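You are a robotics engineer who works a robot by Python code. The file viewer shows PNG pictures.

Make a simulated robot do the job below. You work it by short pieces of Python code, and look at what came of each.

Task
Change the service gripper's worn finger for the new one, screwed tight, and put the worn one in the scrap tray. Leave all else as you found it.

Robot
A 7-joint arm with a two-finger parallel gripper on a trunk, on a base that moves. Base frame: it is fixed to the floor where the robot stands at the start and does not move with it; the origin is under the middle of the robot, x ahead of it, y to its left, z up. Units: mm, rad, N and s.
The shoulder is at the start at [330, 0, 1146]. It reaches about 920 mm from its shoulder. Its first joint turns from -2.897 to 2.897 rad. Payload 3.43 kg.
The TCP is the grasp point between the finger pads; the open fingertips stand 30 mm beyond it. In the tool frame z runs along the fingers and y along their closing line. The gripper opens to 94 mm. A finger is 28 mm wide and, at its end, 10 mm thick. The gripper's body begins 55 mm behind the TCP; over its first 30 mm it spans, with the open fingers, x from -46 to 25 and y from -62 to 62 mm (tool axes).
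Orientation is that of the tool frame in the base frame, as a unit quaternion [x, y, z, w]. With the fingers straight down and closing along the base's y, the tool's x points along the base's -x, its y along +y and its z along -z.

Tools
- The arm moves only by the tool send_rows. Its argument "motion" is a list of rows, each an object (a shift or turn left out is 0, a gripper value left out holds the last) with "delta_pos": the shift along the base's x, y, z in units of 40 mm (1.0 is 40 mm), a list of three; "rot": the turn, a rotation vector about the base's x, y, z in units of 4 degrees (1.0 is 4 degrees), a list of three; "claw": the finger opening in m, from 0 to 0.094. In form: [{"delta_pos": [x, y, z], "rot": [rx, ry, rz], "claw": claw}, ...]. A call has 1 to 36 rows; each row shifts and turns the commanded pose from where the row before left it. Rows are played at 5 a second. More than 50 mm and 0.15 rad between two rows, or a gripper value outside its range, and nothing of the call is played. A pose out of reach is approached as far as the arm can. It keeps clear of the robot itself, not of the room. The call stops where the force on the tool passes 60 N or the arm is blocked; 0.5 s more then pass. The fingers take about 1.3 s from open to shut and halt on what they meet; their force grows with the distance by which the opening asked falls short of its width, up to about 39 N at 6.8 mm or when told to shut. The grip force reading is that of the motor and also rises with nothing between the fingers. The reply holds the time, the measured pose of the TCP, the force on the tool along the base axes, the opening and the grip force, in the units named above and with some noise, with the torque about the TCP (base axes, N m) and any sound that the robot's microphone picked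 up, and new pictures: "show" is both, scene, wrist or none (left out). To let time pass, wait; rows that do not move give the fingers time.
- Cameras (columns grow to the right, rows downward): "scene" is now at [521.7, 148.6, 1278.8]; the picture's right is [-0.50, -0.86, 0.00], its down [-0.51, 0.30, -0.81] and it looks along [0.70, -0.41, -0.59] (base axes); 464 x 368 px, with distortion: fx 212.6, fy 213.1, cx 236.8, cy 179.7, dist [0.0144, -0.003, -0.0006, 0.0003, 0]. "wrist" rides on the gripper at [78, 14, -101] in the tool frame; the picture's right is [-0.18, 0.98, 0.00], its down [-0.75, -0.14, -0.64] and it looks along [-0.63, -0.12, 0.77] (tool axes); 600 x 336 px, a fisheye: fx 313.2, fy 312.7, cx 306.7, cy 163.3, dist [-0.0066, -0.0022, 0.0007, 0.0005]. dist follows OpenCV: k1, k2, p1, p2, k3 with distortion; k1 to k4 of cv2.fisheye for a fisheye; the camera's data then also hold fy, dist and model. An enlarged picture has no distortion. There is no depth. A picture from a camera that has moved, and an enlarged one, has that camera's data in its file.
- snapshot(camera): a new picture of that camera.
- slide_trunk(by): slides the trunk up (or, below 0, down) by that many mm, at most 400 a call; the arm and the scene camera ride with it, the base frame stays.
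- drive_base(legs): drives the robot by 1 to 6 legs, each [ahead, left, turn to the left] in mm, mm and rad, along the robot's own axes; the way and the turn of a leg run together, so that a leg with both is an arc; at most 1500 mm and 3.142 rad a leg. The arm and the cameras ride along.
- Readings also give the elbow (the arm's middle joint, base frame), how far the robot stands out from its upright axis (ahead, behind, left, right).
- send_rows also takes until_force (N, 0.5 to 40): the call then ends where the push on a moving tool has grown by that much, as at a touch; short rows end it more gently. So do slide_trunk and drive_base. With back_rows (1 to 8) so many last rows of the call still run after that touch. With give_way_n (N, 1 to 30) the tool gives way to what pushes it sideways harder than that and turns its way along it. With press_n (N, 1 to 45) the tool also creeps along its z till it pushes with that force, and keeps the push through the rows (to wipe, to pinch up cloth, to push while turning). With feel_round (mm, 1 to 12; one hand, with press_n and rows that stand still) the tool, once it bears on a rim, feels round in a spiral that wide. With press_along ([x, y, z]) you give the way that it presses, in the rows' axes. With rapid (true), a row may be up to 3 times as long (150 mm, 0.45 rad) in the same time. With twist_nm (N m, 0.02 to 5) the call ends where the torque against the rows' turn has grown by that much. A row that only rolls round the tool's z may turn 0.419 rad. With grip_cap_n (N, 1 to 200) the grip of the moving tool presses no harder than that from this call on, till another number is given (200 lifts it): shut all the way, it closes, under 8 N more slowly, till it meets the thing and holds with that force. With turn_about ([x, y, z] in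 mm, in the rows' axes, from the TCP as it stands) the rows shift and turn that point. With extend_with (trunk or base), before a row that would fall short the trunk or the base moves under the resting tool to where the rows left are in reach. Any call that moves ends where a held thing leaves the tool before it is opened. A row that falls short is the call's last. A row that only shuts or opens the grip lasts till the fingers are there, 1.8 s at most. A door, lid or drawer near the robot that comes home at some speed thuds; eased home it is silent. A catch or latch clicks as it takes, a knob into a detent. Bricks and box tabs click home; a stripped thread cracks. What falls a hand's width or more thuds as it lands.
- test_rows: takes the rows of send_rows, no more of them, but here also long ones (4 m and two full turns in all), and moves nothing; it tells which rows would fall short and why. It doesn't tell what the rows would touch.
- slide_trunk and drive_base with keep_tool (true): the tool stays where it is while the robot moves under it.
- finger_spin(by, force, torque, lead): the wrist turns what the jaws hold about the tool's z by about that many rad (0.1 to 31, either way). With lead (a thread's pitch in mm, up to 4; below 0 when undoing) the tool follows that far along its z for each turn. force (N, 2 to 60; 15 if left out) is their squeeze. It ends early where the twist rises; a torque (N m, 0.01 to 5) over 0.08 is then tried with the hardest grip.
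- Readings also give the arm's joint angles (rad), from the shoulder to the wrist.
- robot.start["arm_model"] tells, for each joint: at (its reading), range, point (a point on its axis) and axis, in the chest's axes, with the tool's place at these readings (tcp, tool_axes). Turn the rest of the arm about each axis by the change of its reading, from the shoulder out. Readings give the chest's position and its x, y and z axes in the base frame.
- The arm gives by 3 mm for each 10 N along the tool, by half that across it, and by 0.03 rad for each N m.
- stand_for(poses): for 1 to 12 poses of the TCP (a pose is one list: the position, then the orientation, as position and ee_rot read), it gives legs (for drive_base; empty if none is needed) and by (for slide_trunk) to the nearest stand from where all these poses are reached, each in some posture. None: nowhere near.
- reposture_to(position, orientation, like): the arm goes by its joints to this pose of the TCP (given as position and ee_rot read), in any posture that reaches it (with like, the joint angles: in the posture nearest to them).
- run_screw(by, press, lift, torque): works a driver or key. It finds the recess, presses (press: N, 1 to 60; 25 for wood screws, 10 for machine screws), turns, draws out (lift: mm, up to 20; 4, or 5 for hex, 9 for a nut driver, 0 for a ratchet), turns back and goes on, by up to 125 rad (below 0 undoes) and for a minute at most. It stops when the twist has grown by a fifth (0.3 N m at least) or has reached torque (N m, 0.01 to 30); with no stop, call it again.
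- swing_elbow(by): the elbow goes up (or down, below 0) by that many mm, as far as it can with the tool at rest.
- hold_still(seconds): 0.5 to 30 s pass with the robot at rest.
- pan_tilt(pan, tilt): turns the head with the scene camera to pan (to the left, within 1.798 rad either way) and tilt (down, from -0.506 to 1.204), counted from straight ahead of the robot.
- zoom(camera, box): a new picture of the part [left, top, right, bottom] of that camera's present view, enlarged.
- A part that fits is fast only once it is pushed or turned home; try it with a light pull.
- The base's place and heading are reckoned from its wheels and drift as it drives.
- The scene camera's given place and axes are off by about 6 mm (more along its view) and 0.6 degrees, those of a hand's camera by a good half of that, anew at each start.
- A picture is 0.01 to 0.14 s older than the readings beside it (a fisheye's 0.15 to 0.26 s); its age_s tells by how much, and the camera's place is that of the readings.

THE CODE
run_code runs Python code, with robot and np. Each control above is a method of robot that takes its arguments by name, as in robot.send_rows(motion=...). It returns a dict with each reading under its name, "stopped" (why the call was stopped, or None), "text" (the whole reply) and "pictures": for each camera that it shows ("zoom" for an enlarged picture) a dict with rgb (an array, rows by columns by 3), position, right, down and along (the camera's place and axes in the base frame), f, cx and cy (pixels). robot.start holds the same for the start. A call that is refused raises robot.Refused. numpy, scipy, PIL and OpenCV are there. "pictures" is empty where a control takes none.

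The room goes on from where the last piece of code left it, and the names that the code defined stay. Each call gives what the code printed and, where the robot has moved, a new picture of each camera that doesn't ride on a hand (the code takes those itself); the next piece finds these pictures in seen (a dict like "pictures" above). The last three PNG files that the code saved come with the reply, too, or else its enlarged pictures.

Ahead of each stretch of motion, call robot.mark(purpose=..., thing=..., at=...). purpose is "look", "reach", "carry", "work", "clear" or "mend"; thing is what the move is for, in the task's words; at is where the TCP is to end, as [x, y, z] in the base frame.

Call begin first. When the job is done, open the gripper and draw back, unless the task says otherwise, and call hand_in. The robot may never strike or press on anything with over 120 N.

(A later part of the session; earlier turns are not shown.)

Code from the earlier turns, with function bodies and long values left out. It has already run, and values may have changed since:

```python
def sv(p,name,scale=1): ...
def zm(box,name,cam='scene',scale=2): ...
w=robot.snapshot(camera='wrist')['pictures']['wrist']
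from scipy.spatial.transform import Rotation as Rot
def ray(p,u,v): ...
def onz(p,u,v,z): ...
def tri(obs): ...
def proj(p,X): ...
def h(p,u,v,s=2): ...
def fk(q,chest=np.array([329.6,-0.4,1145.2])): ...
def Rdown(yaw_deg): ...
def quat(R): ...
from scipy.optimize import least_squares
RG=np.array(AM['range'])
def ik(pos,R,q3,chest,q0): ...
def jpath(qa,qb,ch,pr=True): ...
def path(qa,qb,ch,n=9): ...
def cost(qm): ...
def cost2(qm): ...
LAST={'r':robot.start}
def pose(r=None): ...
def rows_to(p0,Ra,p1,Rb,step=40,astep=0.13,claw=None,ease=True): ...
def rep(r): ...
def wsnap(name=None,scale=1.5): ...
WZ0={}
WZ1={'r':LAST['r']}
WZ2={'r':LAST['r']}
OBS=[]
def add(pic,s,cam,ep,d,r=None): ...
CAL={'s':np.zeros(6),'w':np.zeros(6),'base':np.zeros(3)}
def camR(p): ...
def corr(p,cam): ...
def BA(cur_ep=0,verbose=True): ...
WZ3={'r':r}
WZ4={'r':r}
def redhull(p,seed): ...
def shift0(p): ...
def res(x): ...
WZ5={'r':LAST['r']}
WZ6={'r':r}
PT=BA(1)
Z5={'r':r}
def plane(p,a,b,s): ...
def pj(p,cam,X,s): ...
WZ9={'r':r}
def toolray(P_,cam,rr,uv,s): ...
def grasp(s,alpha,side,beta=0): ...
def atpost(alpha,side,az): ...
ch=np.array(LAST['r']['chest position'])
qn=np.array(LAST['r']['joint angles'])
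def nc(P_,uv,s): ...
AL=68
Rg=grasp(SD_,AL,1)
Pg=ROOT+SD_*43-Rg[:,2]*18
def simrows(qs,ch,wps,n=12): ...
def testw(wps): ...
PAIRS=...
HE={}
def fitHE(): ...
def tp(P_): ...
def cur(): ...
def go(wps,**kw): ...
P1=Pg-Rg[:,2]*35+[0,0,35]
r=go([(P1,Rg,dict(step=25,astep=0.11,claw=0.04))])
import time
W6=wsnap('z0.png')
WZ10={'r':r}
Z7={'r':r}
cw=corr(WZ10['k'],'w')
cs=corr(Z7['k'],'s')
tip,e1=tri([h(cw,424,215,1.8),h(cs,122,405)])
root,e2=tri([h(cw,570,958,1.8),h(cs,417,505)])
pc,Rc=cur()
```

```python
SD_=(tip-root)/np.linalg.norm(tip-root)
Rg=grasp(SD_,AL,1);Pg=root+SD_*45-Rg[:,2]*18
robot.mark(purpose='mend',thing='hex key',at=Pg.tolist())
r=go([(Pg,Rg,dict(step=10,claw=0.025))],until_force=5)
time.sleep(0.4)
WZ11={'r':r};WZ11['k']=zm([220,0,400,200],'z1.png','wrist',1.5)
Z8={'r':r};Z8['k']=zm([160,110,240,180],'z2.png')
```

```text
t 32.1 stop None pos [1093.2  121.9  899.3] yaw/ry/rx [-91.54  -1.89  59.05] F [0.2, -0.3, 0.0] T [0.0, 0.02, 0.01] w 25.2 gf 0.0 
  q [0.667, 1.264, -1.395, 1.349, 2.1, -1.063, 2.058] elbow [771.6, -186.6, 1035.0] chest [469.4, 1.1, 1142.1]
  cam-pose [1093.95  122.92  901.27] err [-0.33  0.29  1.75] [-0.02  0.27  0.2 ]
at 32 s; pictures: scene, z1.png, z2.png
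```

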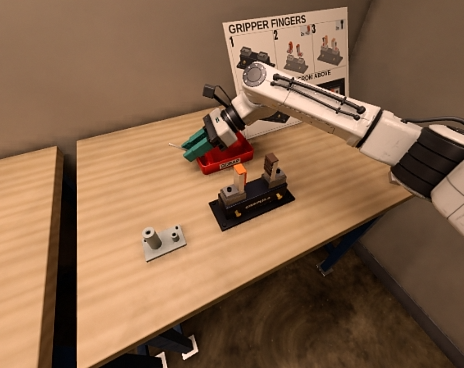

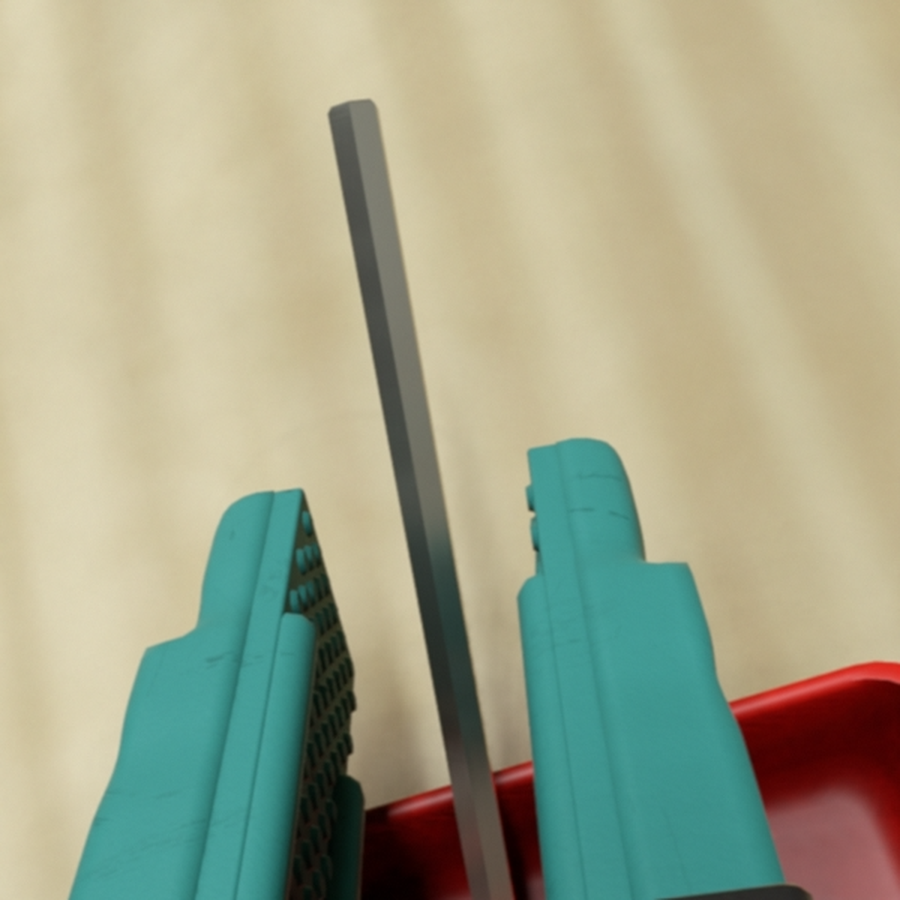

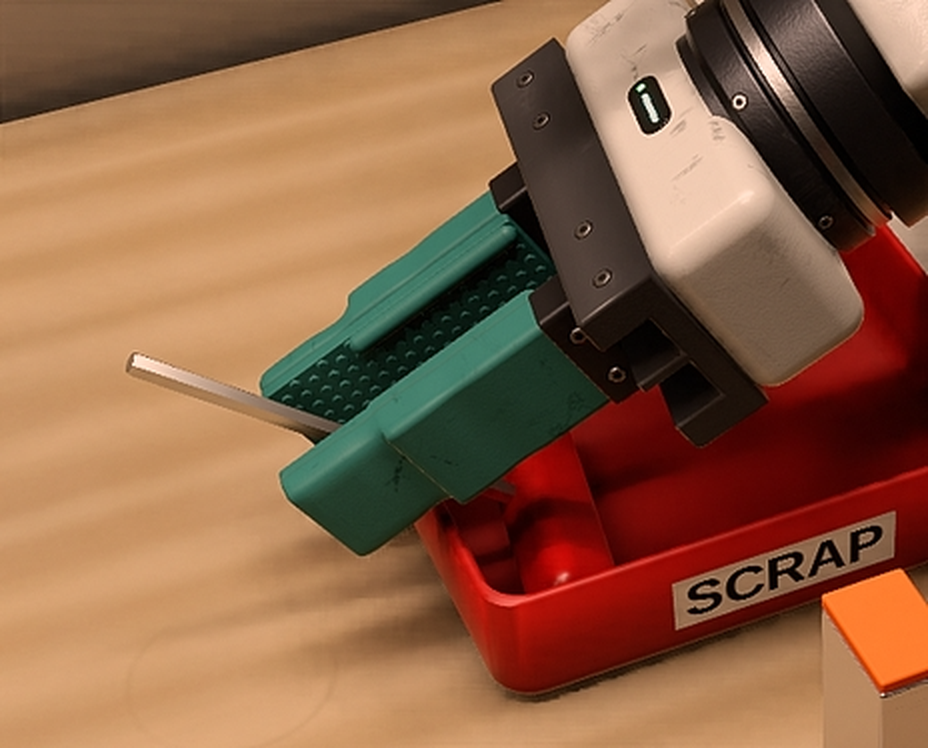

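```python
def tooltip(P_,uv,s):
    c=corr(P_,'w');p,R=tp(P_);o,d=ray(*h(c,*uv,s));return R.T@(o-p),R.T@d
o,d=tooltip(WZ11['k'],(352,108),1.5);pc,Rc=cur();tt=Rc.T@(tip-pc);print(tt,o+d*((tt-o)@d))
CMD={'p':Pg.copy(),'R':Rg.copy()}
def go(wps,**kw):
    p,R=CMD['p'],CMD['R'];rows=kw.pop('head',[])
    for w_ in wps:
        p1=np.array(w_[0],float);R1=w_[1] if w_[1] is not None else R
        o=w_[2] if len(w_)>2 else {}
        rows+=rows_to(p,R,p1,R1,**o);p,R=p1,R1
    rows+=kw.pop('tail',[])
    r=rep(robot.send_rows(motion=rows,**kw))
    for ln in r['text'].split('\n'):
        if ln.startswith('heard') or 'mean' in ln: print(ln)
    pc,Rc=cur();pm,Rm=pose()
    print('  err cam',pc-p,Rot.from_matrix(Rc@R.T).as_rotvec(degrees=True),'err read',pm-p,Rot.from_matrix(Rm@R.T).as_rotvec(degrees=True))
    if r['stopped']: resync()
    else: CMD['p'],CMD['R']=p,R
    time.sleep(0.35)
    return r
def resync():
    pc,Rc=cur();pm,Rm=pose();CMD['p']=(pc+pm)/2;CMD['R']=Rot.from_matrix([Rc,Rm]).mean().as_matrix()
robot.mark(purpose='mend',thing='hex key',at=(Pg+[0,0,110]).tolist())
r=go([],head=[{'claw':0.0},{}])
if 2<r['width']<7:
    r=go([(Pg+[0,0,110],Rg,dict(step=15))])
WZ12={'r':r};WZ12['k']=zm([220,0,400,200],'z1.png','wrist',1.5)
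Z9={'r':r};Z9['k']=zm([150,70,230,140],'z2.png')
```

```text
[48.9   0.44 39.04] [50.38 -0.48 39.26]
t 33.2 stop None pos [1093.3  121.8  898.9] yaw/ry/rx [-91.57  -2.    58.94] F [-0.5, 0.0, 0.2] T [-0.01, 0.0, 0.03] w 3.7 gf 39.3 
  q [0.667, 1.264, -1.395, 1.346, 2.1, -1.065, 2.058] elbow [771.6, -186.6, 1035.0] chest [469.4, 1.1, 1142.1]
mean force: [0.02, 0.14, 0.08]
  err cam [-0.13  0.18  1.26] [-0.03  0.31  0.2 ] err read [-0.98 -0.82 -0.62] [-0.09  0.31  0.11]
t 35.4 stop None pos [1094.   122.9 1010.6] yaw/ry/rx [-91.54  -1.89  59.05] F [-0.2, -0.4, -0.6] T [0.01, -0.02, -0.01] w 3.7 gf 39.3 
  q [0.688, 1.422, -1.325, 1.426, 2.173, -1.101, 2.208] elbow [778.4, -205.4, 1093.5] chest [469.4, 1.1, 1142.2]
  err cam [0.45 1.61 1.22] [-0.06  0.27  0.21] err read [-0.28  0.28  1.08] [0.03 0.34 0.22]
at 35 s; pictures: scene, z1.png, z2.png
```

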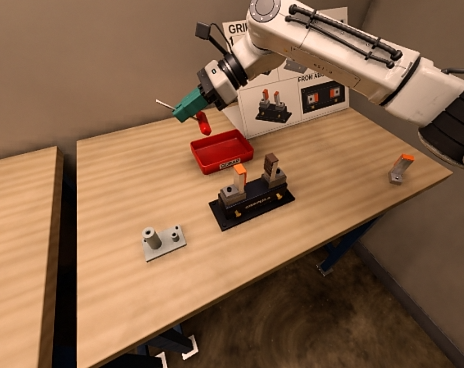

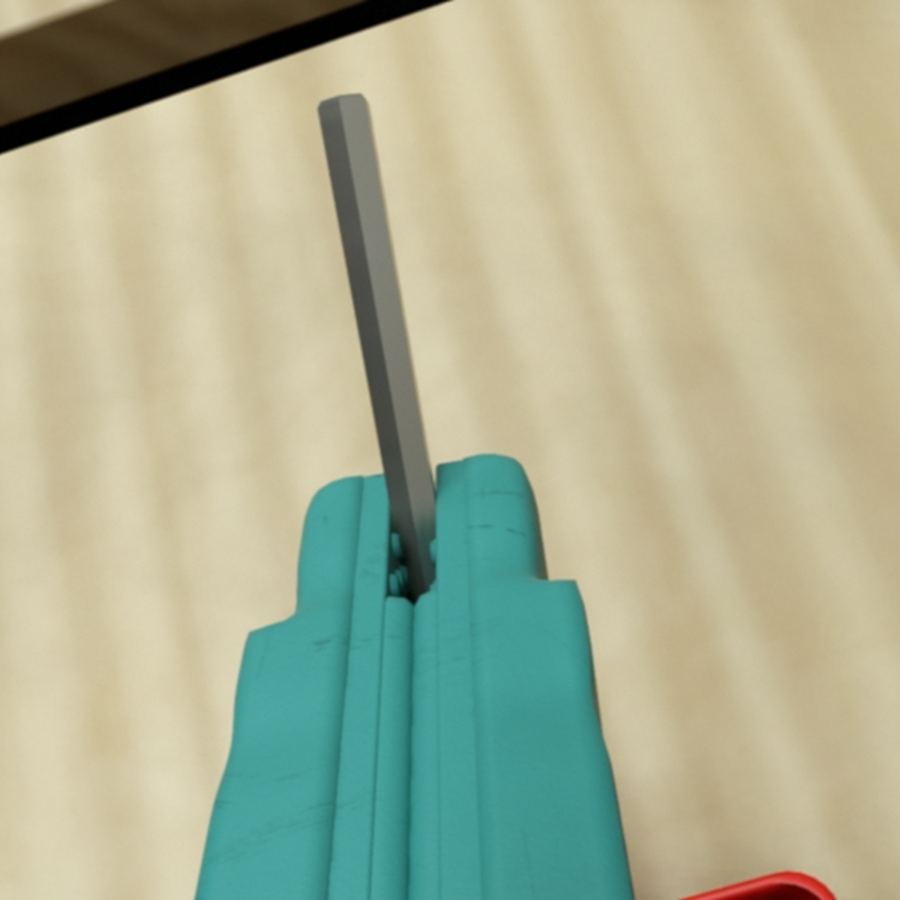

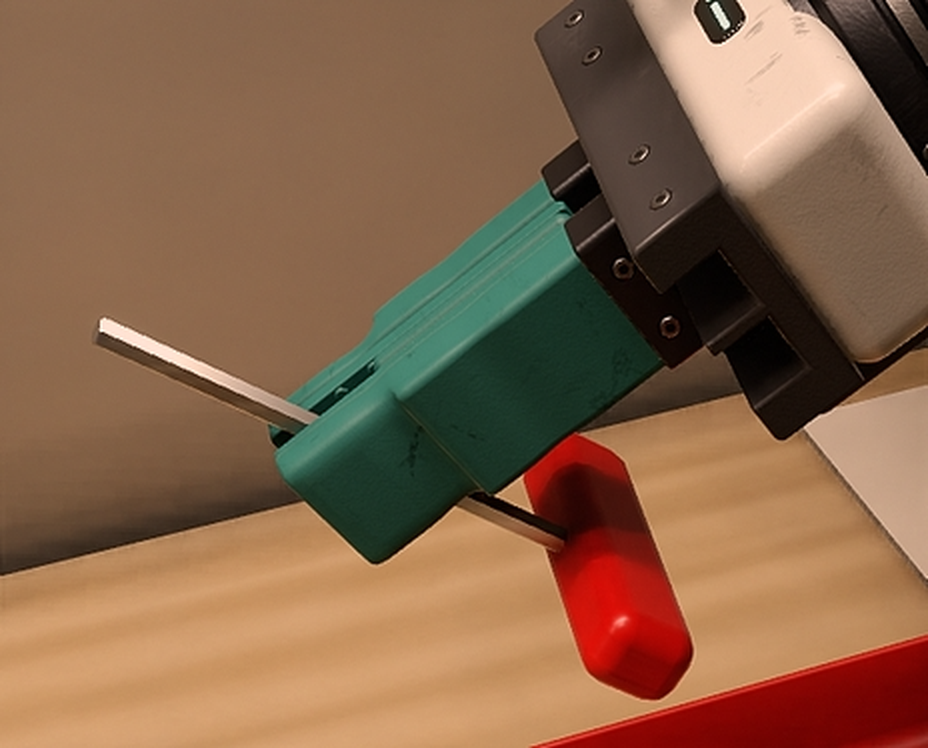

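```python
def best():
    pc,Rc=cur();pm,Rm=pose();return (pc+pm)/2,Rot.from_matrix([Rc,Rm]).mean().as_matrix()
pb,Rb=best();cs=corr(Z9['k'],'s')
def ony(o,d,y=0): return o+d*(y-o[1])/d[1]
pts=[]
for uv in [(99,332),(562,541)]:
    o,d=ray(*h(cs,*uv));pts.append(ony(Rb.T@(o-pb),Rb.T@d,-0.5))
print(pts,np.linalg.norm(pts[0]-pts[1]));dd=pts[0]-pts[1];al=np.degrees(np.arctan2(dd[0],dd[2]));print(al)
o,d=tooltip(WZ12['k'],(342,103),1.5);TIP2=o+d*((pts[0]-o)@d);print(TIP2)
print(pj(Z9['k'],'s',[pb+Rb@np.array(v) for v in [(23.84,-39.25,-64.18),(23.84,-21.52,-64.18),(23.84,21.52,-64.18),(23.84,39.25,-64.18)]],2),'(660,198) (639,154) (591,55) (573,17)')
assert abs(al-68)<4
TIP2[1]=0
POST=np.array([889.9,252.3,900.5])
Rp=atpost((al+68)/2,1,40);Pp=POST+[0,0,30]-Rp@TIP2
robot.mark(purpose='mend',thing='hex key',at=Pp.tolist())
r=go([(Pp+[0,0,25],Rp,dict(step=20,astep=0.10))])
Z10={'r':r};Z10['k']=zm([90,170,200,280],'z2.png')
W7=wsnap('z0.png')
```

```text
[array([49.32, -0.5 , 38.23]), array([-43.42,  -0.5 ,   0.72])] 100.03314643603403
67.97973620320073
[51.17 -1.31 38.52]
[[656.01 192.09]
 [635.27 147.71]
 [589.31  49.36]
 [571.98  12.28]] (660,198) (639,154) (591,55) (573,17)
t 41.6 stop None pos [ 873.6  244.  1018.6] yaw/ry/rx [ 65.27 -45.46  57.21] F [0.5, 0.2, -1.2] T [-0.02, -0.02, -0.02] w 3.7 gf 38.9 
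  q [0.688, 1.6, -2.007, 2.532, -0.042, -1.131, 1.696] elbow [780.6, -207.1, 1135.0] chest [470.6, 0.0, 1141.6]
  err cam [-2.88  2.03 -1.09] [-0.05  0.16 -0.36] err read [-3.64  2.33  1.22] [-0.15  0.28 -0.43]
at 42 s; pictures: scene, z2.png, z0.png
```

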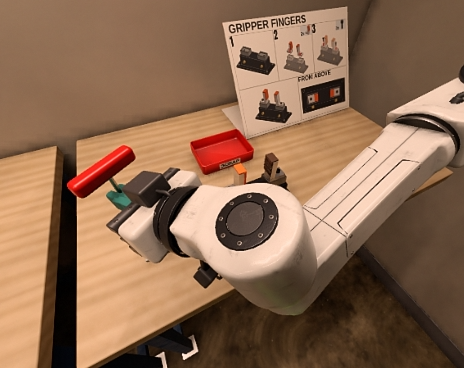

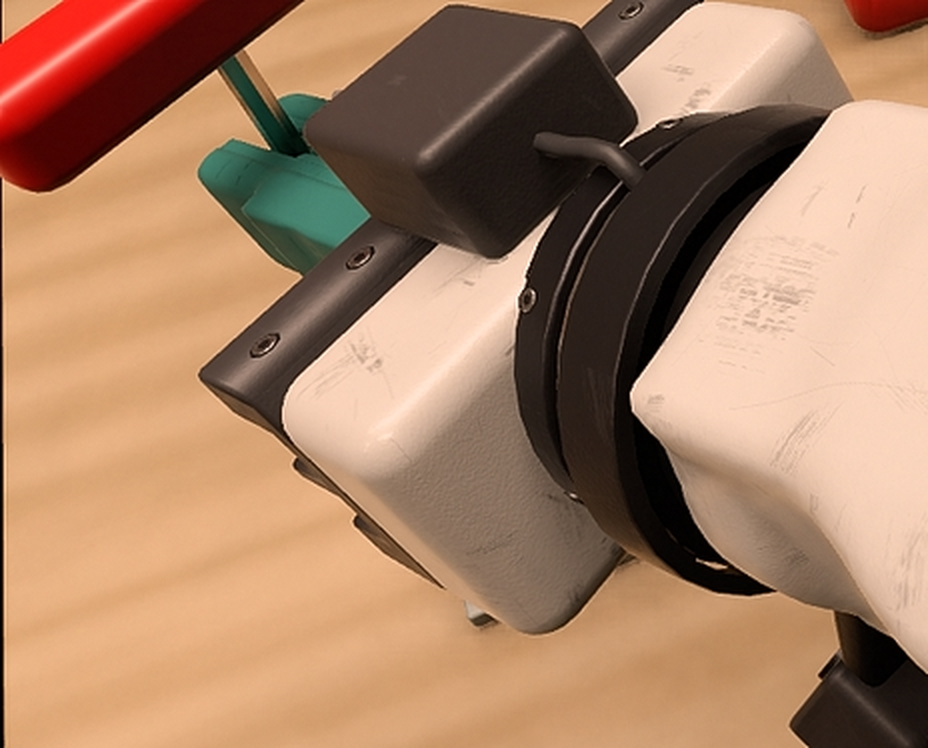

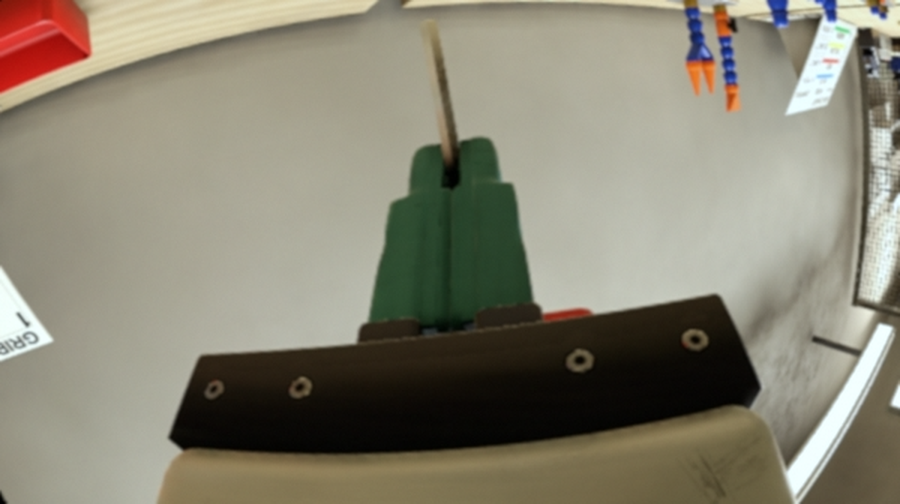

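```python
import inspect
def fake(p,R): return {'position':list(p),'ee_rot':quat(R)}
for i,o_ in enumerate(OBS):
    if o_[0].startswith('T_') and o_[4]=='w': OBS[i]=o_[:6]+(fake(*tp(o_[1])),)
def BA(cur_ep=1,verbose=True):
    names=sorted({o[0] for o in OBS if not o[0].startswith('T_')})
    names=[n for n in names if sum(o[0]==n for o in OBS)>=2]
    obs=[o for o in OBS if o[0] in names or o[0].startswith('T_')]
    X0=np.array([tri([(corr(o[1],o[4]),o[2],o[3]) for o in obs if o[0]==n])[0] for n in names])
    Rs=np.array([camR(o[1]) for o in obs]);Ps=np.array([o[1]['position'] for o in obs])
    Dc=np.array([camR(o[1]).T@ray(o[1],o[2],o[3])[1] for o in obs])
    isw=np.array([o[4]=='w' for o in obs]);old=np.array([o[5]!=cur_ep and not o[0].startswith('T_') for o in obs])
    keys=[(o[4],o[0].startswith('T_') and o[4]=='s' and tuple(o[6]['position']))+tuple(np.round(o[1]['position'])) for o in obs];uk=list(dict.fromkeys(keys));vi=np.array([uk.index(k) for k in keys])
    sv_=np.array([[.7,.7,.7,.25,.25,.25] if k[0]=='w' else ([.8,.8,.8,.1,.1,.1] if k[1] else [.25,.25,.25,.08,.08,.08]) for k in uk])
    free=np.array([not(o[4]=='w' and o[0].startswith('T_')) for o in obs])[:,None]
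    TP=[pose(o[6]) if o[0].startswith('T_') else None for o in obs]
    nv=len(uk)
    def res(x,full=False):
        cs,cw,bs,t=x[:6],x[6:12],x[12:15],x[15:22];V=x[22:22+6*nv].reshape(-1,6);X=x[22+6*nv:].reshape(-1,3)
        a,b_,c,xs,y1,y2,zs=t
        T=dict(T_pn=(a,b_,c),T_pf=(-a,b_,c),T_mn=(a,-b_,c),T_mf=(-a,-b_,c),T_s1=(xs,y1,zs),T_s2=(xs,y2,zs),T_s3=(xs,-y2,zs),T_s4=(xs,-y1,zs))
        W=np.array([TP[i][0]+TP[i][1]@np.array(T[o[0]]) if TP[i] else X[names.index(o[0])] for i,o in enumerate(obs)])
        W[old]=Rot.from_rotvec([0,0,bs[2]/100]).apply(W[old])+[bs[0],bs[1],0]
        C=np.where(isw[:,None],cw,cs)+V[vi]*free
        Xc=np.einsum('nji,nj->ni',Rs,W-Ps)-C[:,:3]
        Xc=Rot.from_rotvec(C[:,3:]/100).inv().apply(Xc)
        e=np.cross(Dc,Xc)
        if full: return np.linalg.norm(e,axis=1)
        sg=np.where(isw,np.where(free[:,0],0.35,0.15),0.5)[:,None]
        return np.r_[(e/sg).ravel(),cs/[4,4,7,.8,.8,.8],cw/[2.5,2.5,4,.6,.6,.6],bs/[5,5,1],(t[:3]-[13.5,47.9,30])/[1,0.5,0.5],(V/sv_).ravel()]
    x0=np.r_[CAL['s'],CAL['w'],CAL['base'],13.4,47.9,30,24,39,21.5,-64,np.zeros(6*nv),X0.ravel()]
    s=least_squares(res,x0,loss='soft_l1',f_scale=2)
    x=s.x;CAL['s'],CAL['w'],CAL['base']=x[:6],x[6:12],x[12:15]
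    sd=np.sqrt(np.diag(np.linalg.inv(s.jac.T@s.jac)))
    P=dict(zip(names,x[22+6*nv:].reshape(-1,3)));SD=dict(zip(names,sd[22+6*nv:].reshape(-1,3)))
    e=res(x,True)
    if verbose:
        print(CAL,'tool',x[15:22],'\nsd',sd[:15]);print('rms',np.sqrt(np.mean(e**2)),[(o[0],o[4],round(float(v),1)) for o,v in zip(obs,e) if v>0.9])
        for n in names: print(n,P[n],SD[n])
    return P
add(Z9['k'],2,'s',1,dict(T_s4=(660,198),T_s3=(639,154),T_s2=(591,55),T_s1=(573,17)),fake(pb,Rb))
add(Z5['hand'],2,'s',1,dict(T_s1=(301,392),T_s2=(396,374),T_s3=(606,336),T_s4=(686,321)),Z5['r'])
add(Z7['k'],2,'s',1,dict(T_s4=(586,151),T_s3=(570,115),T_s2=(534,33)),Z7['r'])
add(Z8['k'],2,'s',1,dict(T_s4=(602,277),T_s3=(584,228),T_s2=(541,119),T_s1=(525,77)),Z8['r'])
PT=BA()
o,d=tooltip(WZ12['k'],(342,103),1.5);print(o+d*((pts[0]-o)@d))
Pp=POST+[0,0,6]-Rp@TIP2
r=go([(Pp,Rp,dict(step=12))],tail=[{}])
WZ13={'r':r};WZ13['k']=zm([240,0,335,60],'z1.png','wrist',1.5)
```

```text
{'s': array([-0.25, -5.1 ,  4.79, -0.6 ,  0.47, -0.63]), 'w': array([-0.3 , -1.5 , -4.45,  0.44,  0.21,  0.05]), 'base': array([ 1.02, -0.49,  0.03])} tool [ 13.59  48.11  29.97  24.17  39.5   21.66 -64.56] 
sd [0.61 0.81 0.71 0.17 0.14 0.1  0.2  0.44 0.62 0.26 0.13 0.11 0.6  1.55
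 0.17]
rms 0.3570113306605526 [('oFL', 's', 0.9), ('oFR', 'w', 1.6), ('oFL', 'w', 1.4)]
bBL [940.69   3.86 970.14] [0.65 0.52 0.82]
bBR [942.6  -11.33 969.91] [0.66 0.54 0.83]
bFL [917.46   1.06 969.45] [0.62 0.52 0.81]
bFR [919.33 -14.27 969.64] [0.63 0.53 0.81]
hL [888.51  78.18 867.06] [0.72 0.5  1.02]
hR [899.89 -25.5  867.51] [0.77 0.57 1.  ]
kBL [912.57 280.22 846.46] [0.96 0.49 1.6 ]
kBR [921.32 201.4  846.34] [0.77 0.42 1.12]
kFL [863.29 274.72 846.53] [0.76 0.48 1.48]
kFR [872.53 195.88 846.46] [0.71 0.43 1.28]
oBL [933.16  73.5  970.27] [0.61 0.46 0.83]
oBR [934.72  58.44 970.12] [0.62 0.47 0.82]
oFL [909.74  71.11 969.63] [0.59 0.47 0.82]
oFR [911.16  55.8  969.7 ] [0.59 0.46 0.81]
pBL [953.89 128.16 846.56] [0.84 0.47 1.18]
pFL [876.38 119.51 845.39] [0.66 0.44 1.03]
pFR [897.26 -68.71 845.37] [0.83 0.79 1.15]
post [890.16 252.99 900.28] [0.84 0.44 1.36]
rest [888.95 213.55 867.24] [0.74 0.4  1.25]
sL [919.2   87.95 922.87] [0.64 0.47 0.93]
sR [931.67 -27.67 923.53] [2.06 1.31 2.14]
[51.34 -0.2  38.67]
t 43.1 stop None pos [874.1 244.2 969.6] yaw/ry/rx [ 65.37 -45.4   57.39] F [-0.4, 0.7, -0.5] T [0.01, 0.0, 0.02] w 3.7 gf 38.6 
  q [0.682, 1.491, -2.124, 2.463, -0.19, -1.117, 1.695] elbow [775.4, -204.5, 1089.1] chest [470.5, 1.0, 1142.0]
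  err cam [-2.29  2.54 -0.39] [-0.06  0.15 -0.35] err read [-3.14  2.53  1.22] [-0.04  0.26 -0.33]
at 43 s; pictures: scene, z1.png
```

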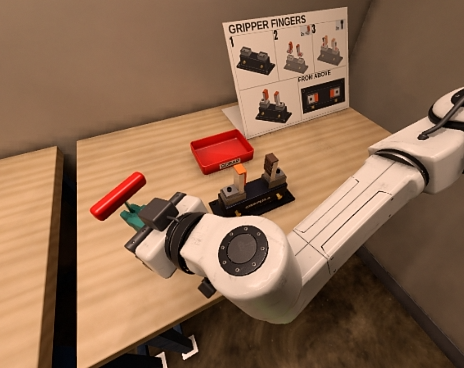

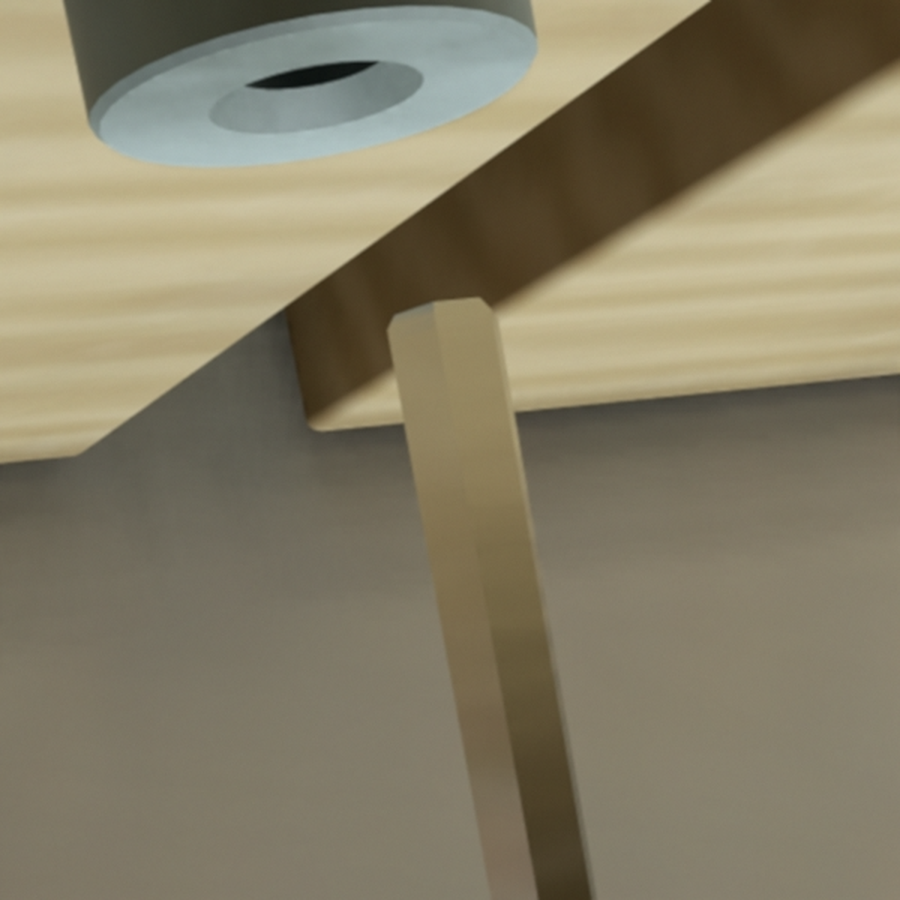

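```python
def ang(P_,a,b,s): 
    return np.arccos(ray(*h(P_,*a,s))[1]@ray(*h(P_,*b,s))[1])
c=corr(WZ6['k'],'w');D=np.linalg.norm(PT['post']-c['position']);dia=ang(c,(427,290),(611,284),1.5)*D;print(dia, ang(c,(473,290),(565,288),1.5)*D, ang(c,(488,287),(552,287),1.5)*D)
c=corr(WZ13['k'],'w');a_=ang(c,(87,122),(537,42),1.5);print('dist',12/np.sin(a_/2),dia/2/np.sin(a_/2),np.linalg.norm(PT['post']-c['position']))
o,d=ray(*h(c,317,96,1.5));Xp=o+d*((PT['post']-o)@d);print('post',Xp)
pc,Rc=tp(WZ13['k']);o,d=ray(*h(c,441,308,1.5));Xt=o+d*((pc+Rc@TIP2-o)@d);print('tip',Xt,pc+Rc@TIP2,np.linalg.norm(Xt-o),5/ang(c,(388,332),(496,313),1.5))
```

```text
21.358350238620815 10.68330264121064 7.428756581448209
dist 163.95495209261082 145.90863708959495 148.14460535498614
post [889.78 251.28 895.52]
tip [887.44 254.6  905.48] [887.51 254.7  906.07] 145.7301509169628 136.1782281772485
at 43 s; pictures: none, as the robot has not moved
```

```python
P2=CMD['p']+[2.5,-3.1,-3]
robot.mark(purpose='mend',thing='hex key',at=(P2+[0,0,-37]).tolist())
r=go([(P2,None,dict(step=3)),(P2+[0,0,-37],None,dict(step=4))],until_force=5)
WZ14={'r':r};WZ14['k']=zm([220,0,380,130],'z1.png','wrist',1.5)
```

```text
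t 45.0 stop stopped in row 7: the force on the tool changed by as much as was asked; the commanded pose now lies on the row's line, as far along as the tool got pos [877.1 239.6 961.6] yaw/ry/rx [ 65.36 -45.6   57.39] F [-0.7, 0.4, 1.3] T [0.02, -0.01, -0.04] w 3.7 gf 39.4 
  q [0.698, 1.47, -2.138, 2.449, -0.213, -1.1, 1.684] elbow [770.2, -209.4, 1081.9] chest [470.5, 1.0, 1141.9]
  err cam [-2.65  2.67 32.64] [ 0.02  0.08 -0.43] err read [-2.64  1.03 33.22] [-0.04  0.16 -0.51]
at 45 s; pictures: scene, z1.png
```

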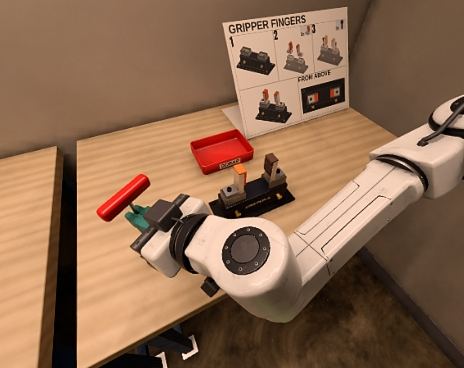

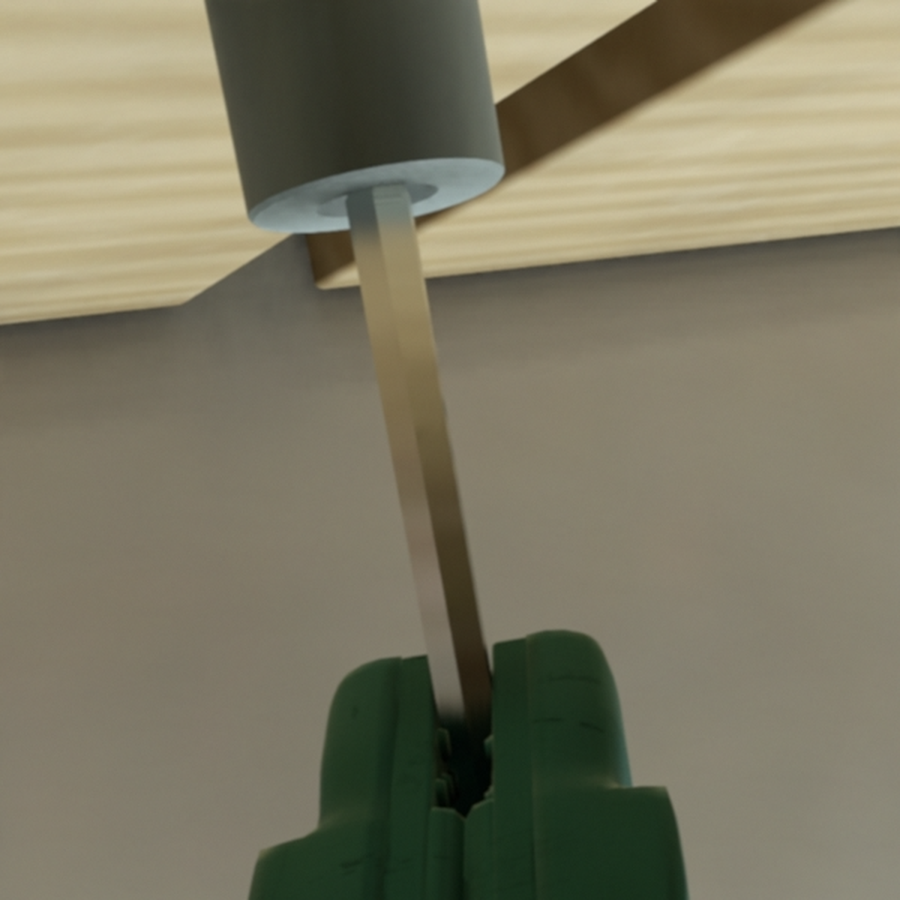

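```python
WZ14['t']=zm([260,0,316,36],'z1.png','wrist',1.8)
print(r['text'])
```

```text
clock: 45.0
position: [877.1, 239.6, 961.6]
ee_rot: [-0.28, 0.781, 0.189, 0.525]
ft_force: [-0.7, 0.4, 1.3]
ft_torque: [0.02, -0.01, -0.04]
width: 3.7
gripper_force: 39.4
joint angles: [0.698, 1.47, -2.138, 2.449, -0.213, -1.1, 1.684]
elbow: [770.2, -209.4, 1081.9]
joints allow a turn about the tool's z of: [2.793, -5.411]
trunk travel left (down, up): [-337.0, 273.0]
robot x, y, heading: [137.8, -1.6, 0.007]
stands out: [770.0, 450.0, 290.0, 290.0]
chest position: [470.5, 1.0, 1141.9]
chest axes: [[1.0, 0.0025, -0.0002], [-0.0025, 1.0, 0.0], [0.0002, 0.0, 1.0]]
head pan, tilt: [-0.349, 0.85]
stopped in row 7: the force on the tool changed by as much as was asked; the commanded pose now lies on the row's line, as far along as the tool got
at 45 s; pictures: z1.png
```

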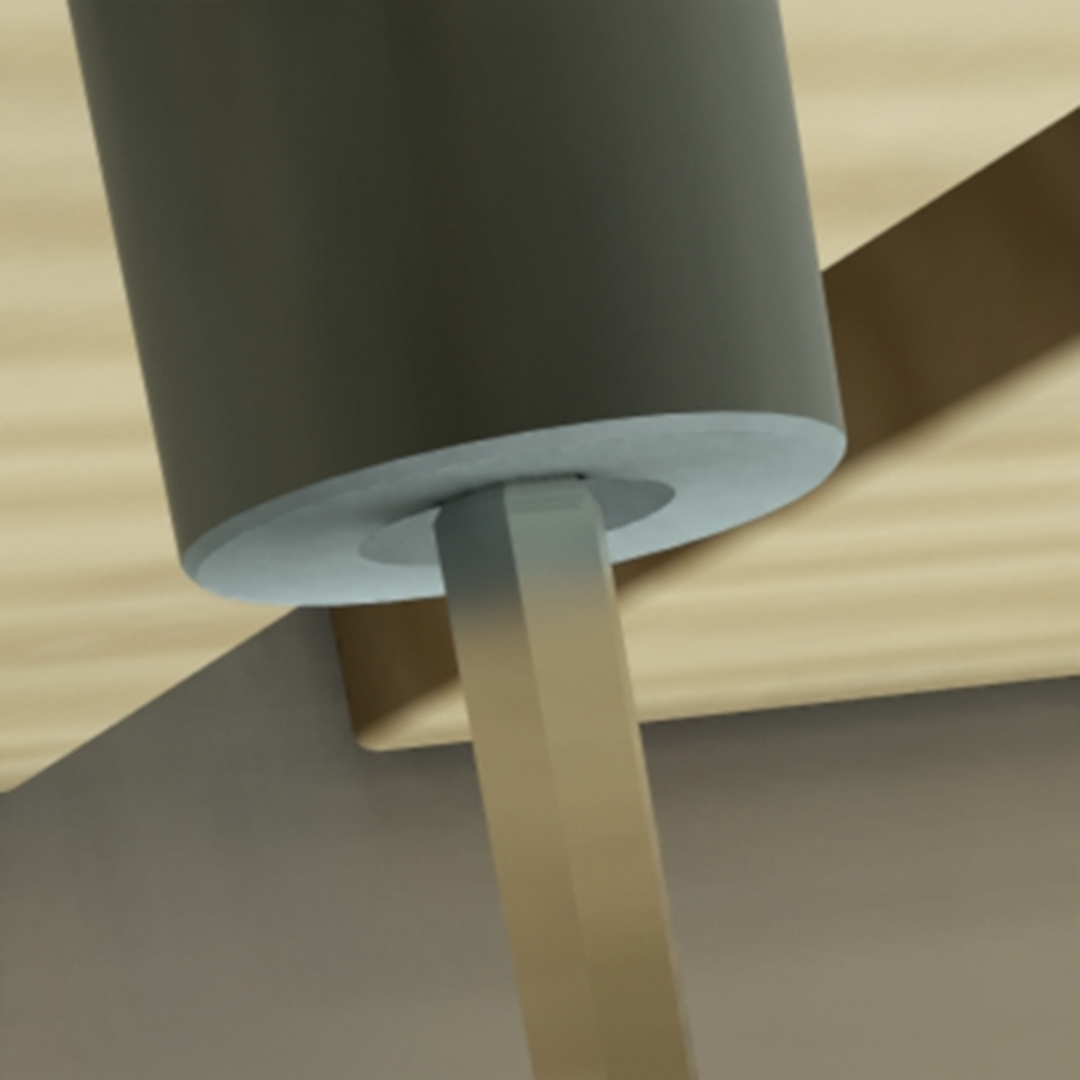

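```python
m40=np.array([np.cos(np.radians(40)),np.sin(np.radians(40)),0])
P2=CMD['p']+2.7*m40+[0,0,0.5]
r=go([(P2,None,dict(step=3)),(P2,None,dict(step=3)),(P2+[0,0,-31],None,dict(step=4))],until_force=5)
WZ14={'r':r};WZ14['k']=zm([220,0,380,130],'z1.png','wrist',1.5)
```

```text
t 47.7 stop None pos [878.9 242.6 932. ] yaw/ry/rx [ 65.36 -45.6   57.39] F [0.6, 1.5, -0.6] T [0.08, -0.11, -0.01] w 3.7 gf 39.1 
  q [0.698, 1.405, -2.192, 2.386, -0.29, -1.073, 1.689] elbow [769.9, -208.7, 1058.0] chest [470.6, 1.1, 1142.1]
  err cam [ 0.41 -0.06 -0.26] [0.05 0.07 0.02] err read [-0.26  0.44  1.19] [-0.03  0.04 -0.04]
at 48 s; pictures: scene, z1.png
```

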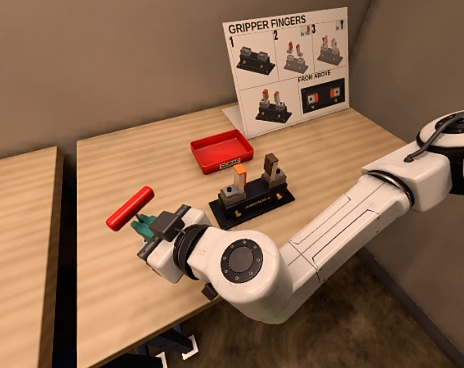

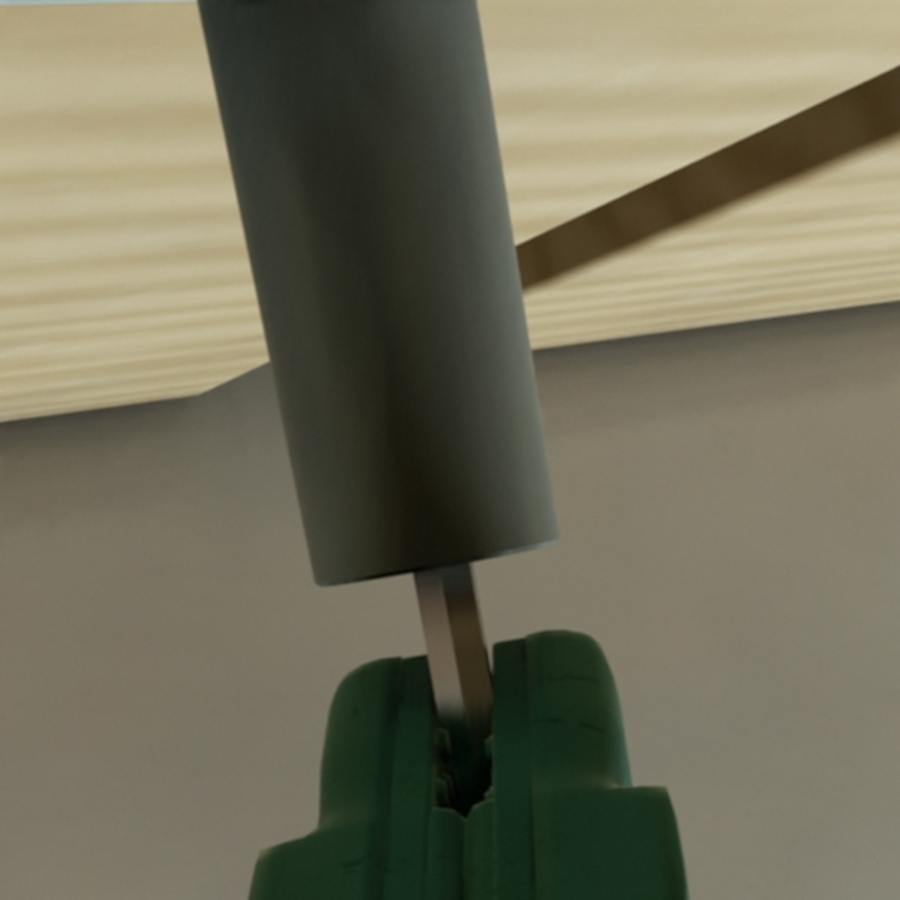

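```python
P0=CMD['p']+[0,0,-4];Ra=CMD['R'];Rb=Rdown(130)
def slerp(Ra,Rb,s): return Rot.from_rotvec(Rot.from_matrix(Rb@Ra.T).as_rotvec()*s).as_matrix()@Ra
wps=[(P0,Ra),(P0-Ra[:,2]*40,Ra),(np.array([850,218,1012.]),slerp(Ra,Rb,0.3)),(np.array([890,252.5,1020.]),Rb)]
simrows(r['joint angles'],np.array(r['chest position']),wps);testw(wps)
r=go([(P0,None,dict(step=4))],tail=[{},{'claw':0.014},{},{}])
wsnap('z0.png')
```

```text
[ 0.7   1.39 -2.2   2.38 -0.31 -1.07  1.69] [879. 242. 927.] [[766.0, -208.0, 1056.0], [733.0, 121.0, 1004.0]]
[ 0.77  1.42 -2.25  2.5  -0.34 -1.11  1.68] [851. 219. 942.] [[752.0, -231.0, 1064.0], [704.0, 98.0, 1019.0]]
[ 0.77  2.06 -2.06  2.53  0.19 -0.54  1.48] [ 850.  218. 1012.] [[734.0, -210.0, 1302.0], [760.0, 89.0, 1143.0]]
[ 0.3   2.11 -1.76  2.    2.02 -1.21 -0.71] [ 890.  252. 1020.] [[788.0, -60.0, 1327.0], [890.0, 252.0, 1225.0]]
would fall short: row 4 (row 4: the arm would meet the robot's body; short by 51.0 mm and 1.274 rad; another posture of the arm reaches the last pose; with extend_with the robot looks for a place from which the rows are in reach)
t 49.2 stop None pos [878.4 243.1 927.7] yaw/ry/rx [ 65.35 -45.73  57.48] F [0.3, 0.5, 0.3] T [0.0, -0.02, 0.0] w 13.9 gf 0.0 
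  q [0.698, 1.391, -2.201, 2.377, -0.304, -1.072, 1.688] elbow [767.4, -206.8, 1054.7] chest [470.5, 1.0, 1142.1]
mean force: [0.22, 0.33, 0.08]
  err cam [-0.54 -0.26 -1.8 ] [ 0.08 -0.11 -0.03] err read [-0.76  0.94  0.89] [ 0.06 -0.03 -0.15]
at 49 s; pictures: scene, z0.png
```

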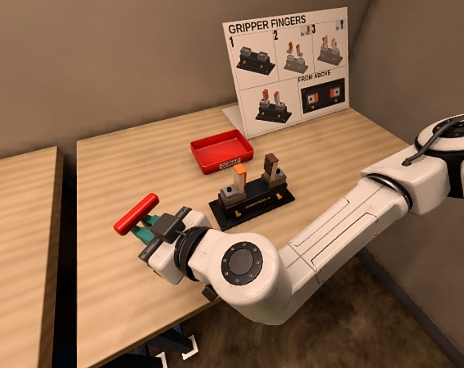

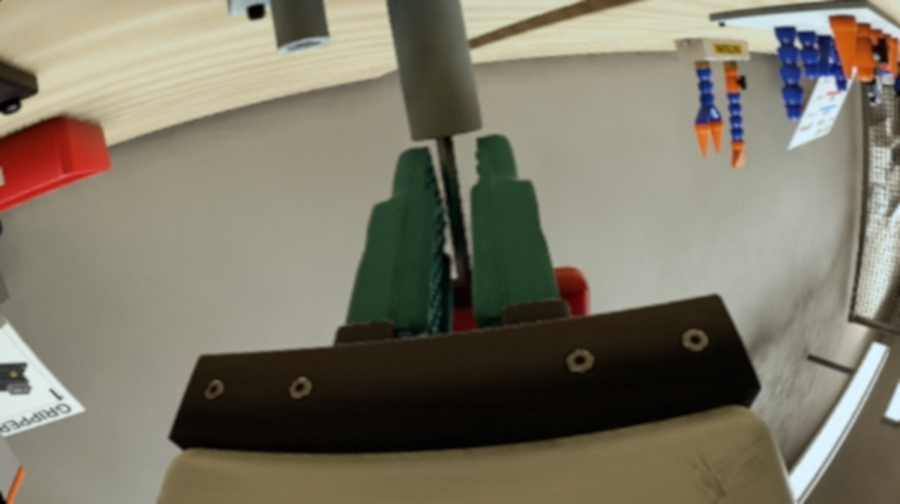

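```python
P0=CMD['p'].copy()
for via,Rv in [([862,212,1008.],atpost(48,1,75)),([870,212,1005.],atpost(50,1,85))]:
    wps=[(P0-Ra[:,2]*40,Ra),(np.array(via),Rv),(np.array([890,252.5,1020.]),Rb)]
    simrows(r['joint angles'],np.array(r['chest position']),wps);testw(wps)
```

```text
[ 0.77  1.42 -2.24  2.5  -0.34 -1.11  1.67] [851. 219. 942.] [[751.0, -231.0, 1064.0], [704.0, 98.0, 1019.0]]
[ 0.79  2.1  -2.1   2.35  0.16 -0.05  1.53] [ 862.  212. 1008.] [[724.0, -211.0, 1314.0], [823.0, 65.0, 1145.0]]
[ 0.24  2.16 -2.02  1.64 -0.95  1.16  1.99] [ 890.  252. 1020.] [[786.0, -42.0, 1336.0], [890.0, 253.0, 1225.0]]
every row is in reach
[ 0.77  1.42 -2.24  2.5  -0.34 -1.11  1.67] [851. 219. 942.] [[751.0, -231.0, 1064.0], [704.0, 98.0, 1019.0]]
[ 0.79  2.04 -2.11  2.21  0.03  0.18  1.51] [ 870.  212. 1005.] [[733.0, -216.0, 1294.0], [856.0, 56.0, 1137.0]]
[ 0.24  2.16 -2.02  1.64 -0.95  1.16  1.99] [ 890.  252. 1020.] [[786.0, -42.0, 1336.0], [890.0, 253.0, 1225.0]]
every row is in reach
at 49 s; pictures: scene
```

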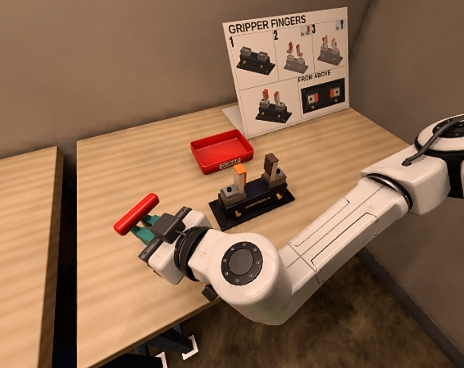

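```python
for v1,R1,v2,R2 in [([858,215,1005.],atpost(60,1,50),[905,245,1025.],slerp(atpost(60,1,50),Rb,0.35)),([858,215,1005.],atpost(60,1,50),[925,240,1025.],slerp(atpost(60,1,50),Rb,0.45)),([858,215,1005.],atpost(62,1,45),[930,240,1025.],slerp(atpost(62,1,45),Rb,0.45))]:
    wps=[(P0-Ra[:,2]*40,Ra),(np.array(v1),R1),(np.array(v2),R2),(np.array([890,252.5,1020.]),Rb)]
    simrows(r['joint angles'],np.array(r['chest position']),wps);testw(wps)
```

```text
[ 0.77  1.42 -2.24  2.5  -0.34 -1.11  1.67] [851. 219. 942.] [[751.0, -231.0, 1064.0], [704.0, 98.0, 1019.0]]
[ 0.83  1.75 -2.04  2.56  0.04 -0.78  1.64] [ 858.  215. 1005.] [[743.0, -248.0, 1192.0], [744.0, 79.0, 1107.0]]
[ 0.65  2.16 -1.96  2.34  1.02 -0.32  0.75] [ 905.  245. 1025.] [[742.0, -163.0, 1338.0], [849.0, 123.0, 1180.0]]
[ 0.3   2.12 -1.77  2.    2.02 -1.2  -0.71] [ 890.  252. 1020.] [[787.0, -58.0, 1330.0], [890.0, 252.0, 1225.0]]
would fall short: row 3 (row 3: the arm would meet the robot's body; short by 23.0 mm and 0.227 rad; another posture of the arm reaches the last pose; with extend_with the robot looks for a place from which the rows are in reach)
[ 0.77  1.42 -2.24  2.5  -0.34 -1.11  1.67] [851. 219. 942.] [[751.0, -231.0, 1064.0], [704.0, 98.0, 1019.0]]
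[ 0.83  1.75 -2.04  2.56  0.04 -0.78  1.64] [ 858.  215. 1005.] [[743.0, -248.0, 1192.0], [744.0, 79.0, 1107.0]]
[ 0.62  2.15 -1.85  2.24  1.61 -0.44  0.12] [ 925.  240. 1025.] [[749.0, -152.0, 1338.0], [884.0, 130.0, 1193.0]]
[ 0.3   2.13 -1.77  2.    2.03 -1.19 -0.72] [ 890.  252. 1020.] [[786.0, -57.0, 1332.0], [890.0, 252.0, 1225.0]]
would fall short: row 3 (row 3: the arm would meet the robot's body; short by 37.0 mm and 0.384 rad; another posture of the arm reaches the last pose; with extend_with the robot looks for a place from which the rows are in reach)
[ 0.77  1.42 -2.24  2.5  -0.34 -1.11  1.67] [851. 219. 942.] [[751.0, -231.0, 1064.0], [704.0, 98.0, 1019.0]]
[ 0.77  1.81 -2.11  2.57 -0.07 -0.9   1.82] [ 858.  215. 1005.] [[754.0, -231.0, 1210.0], [730.0, 87.0, 1101.0]]
[ 0.61  2.16 -1.89  2.25  1.46 -0.4   0.28] [ 930.  240. 1025.] [[747.0, -151.0, 1340.0], [880.0, 129.0, 1190.0]]
[ 0.3   2.13 -1.78  2.    2.03 -1.18 -0.72] [ 890.  252. 1020.] [[785.0, -57.0, 1333.0], [890.0, 252.0, 1225.0]]
would fall short: row 3 (row 3: the arm would meet the robot's body; short by 38.0 mm and 0.384 rad; another posture of the arm reaches the last pose; with extend_with the robot looks for a place from which the rows are in reach)
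at 49 s; pictures: scene
```

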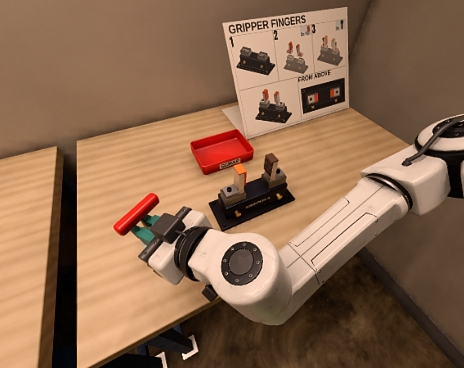

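```python
for v1,R1,v2,R2 in [([868,200,1005.],atpost(58,1,45),[915,180,1025.],slerp(atpost(58,1,45),Rb,0.5)),([868,200,1005.],atpost(58,1,45),[925,195,1025.],slerp(atpost(58,1,45),Rb,0.5)),([868,200,1005.],atpost(58,1,45),[925,160,1025.],slerp(atpost(58,1,45),Rb,0.5))]:
    wps=[(P0-Ra[:,2]*40,Ra),(np.array(v1),R1),(np.array(v2),R2),(np.array([890,252.5,1020.]),Rb)]
    simrows(r['joint angles'],np.array(r['chest position']),wps);testw(wps)
```

```text
[ 0.77  1.42 -2.24  2.5  -0.34 -1.11  1.67] [851. 219. 942.] [[751.0, -231.0, 1064.0], [704.0, 98.0, 1019.0]]
[ 0.83  1.81 -2.04  2.57  0.09 -0.83  1.7 ] [ 868.  200. 1005.] [[740.0, -246.0, 1212.0], [745.0, 77.0, 1114.0]]
[ 0.78  2.15 -1.77  2.3   1.72 -0.54 -0.06] [ 915.  180. 1025.] [[721.0, -193.0, 1338.0], [875.0, 82.0, 1201.0]]
[ 0.3   2.12 -1.76  2.    2.02 -1.2  -0.71] [ 890.  252. 1020.] [[787.0, -59.0, 1329.0], [890.0, 252.0, 1225.0]]
would fall short: row 3 (row 3: the arm would meet the robot's body; short by 34.0 mm and 0.541 rad; another posture of the arm reaches the last pose; with extend_with the robot looks for a place from which the rows are in reach)
[ 0.77  1.42 -2.24  2.5  -0.34 -1.11  1.67] [851. 219. 942.] [[751.0, -231.0, 1064.0], [704.0, 98.0, 1019.0]]
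[ 0.83  1.81 -2.04  2.57  0.09 -0.83  1.7 ] [ 868.  200. 1005.] [[740.0, -246.0, 1212.0], [745.0, 77.0, 1114.0]]
[ 0.72  2.14 -1.79  2.26  1.72 -0.54 -0.05] [ 925.  195. 1025.] [[732.0, -180.0, 1336.0], [885.0, 97.0, 1201.0]]
[ 0.3   2.12 -1.76  2.    2.02 -1.2  -0.71] [ 890.  252. 1020.] [[787.0, -58.0, 1330.0], [890.0, 252.0, 1225.0]]
would fall short: row 3 (row 3: the arm would meet the robot's body; short by 37.0 mm and 0.524 rad; another posture of the arm reaches the last pose; with extend_with the robot looks for a place from which the rows are in reach)
[ 0.77  1.42 -2.24  2.5  -0.34 -1.11  1.67] [851. 219. 942.] [[751.0, -231.0, 1064.0], [704.0, 98.0, 1019.0]]
[ 0.83  1.81 -2.04  2.57  0.09 -0.83  1.7 ] [ 868.  200. 1005.] [[740.0, -246.0, 1212.0], [745.0, 77.0, 1114.0]]
[ 0.82  2.12 -1.75  2.28  1.78 -0.56 -0.16] [ 925.  160. 1025.] [[715.0, -207.0, 1332.0], [885.0, 62.0, 1201.0]]
[ 0.3   2.12 -1.76  2.    2.02 -1.2  -0.71] [ 890.  252. 1020.] [[787.0, -59.0, 1329.0], [890.0, 252.0, 1225.0]]
would fall short: row 3 (row 3: the arm would meet the robot's body; short by 44.0 mm and 0.541 rad; another posture of the arm reaches the last pose; with extend_with the robot looks for a place from which the rows are in reach)
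at 49 s; pictures: scene
```

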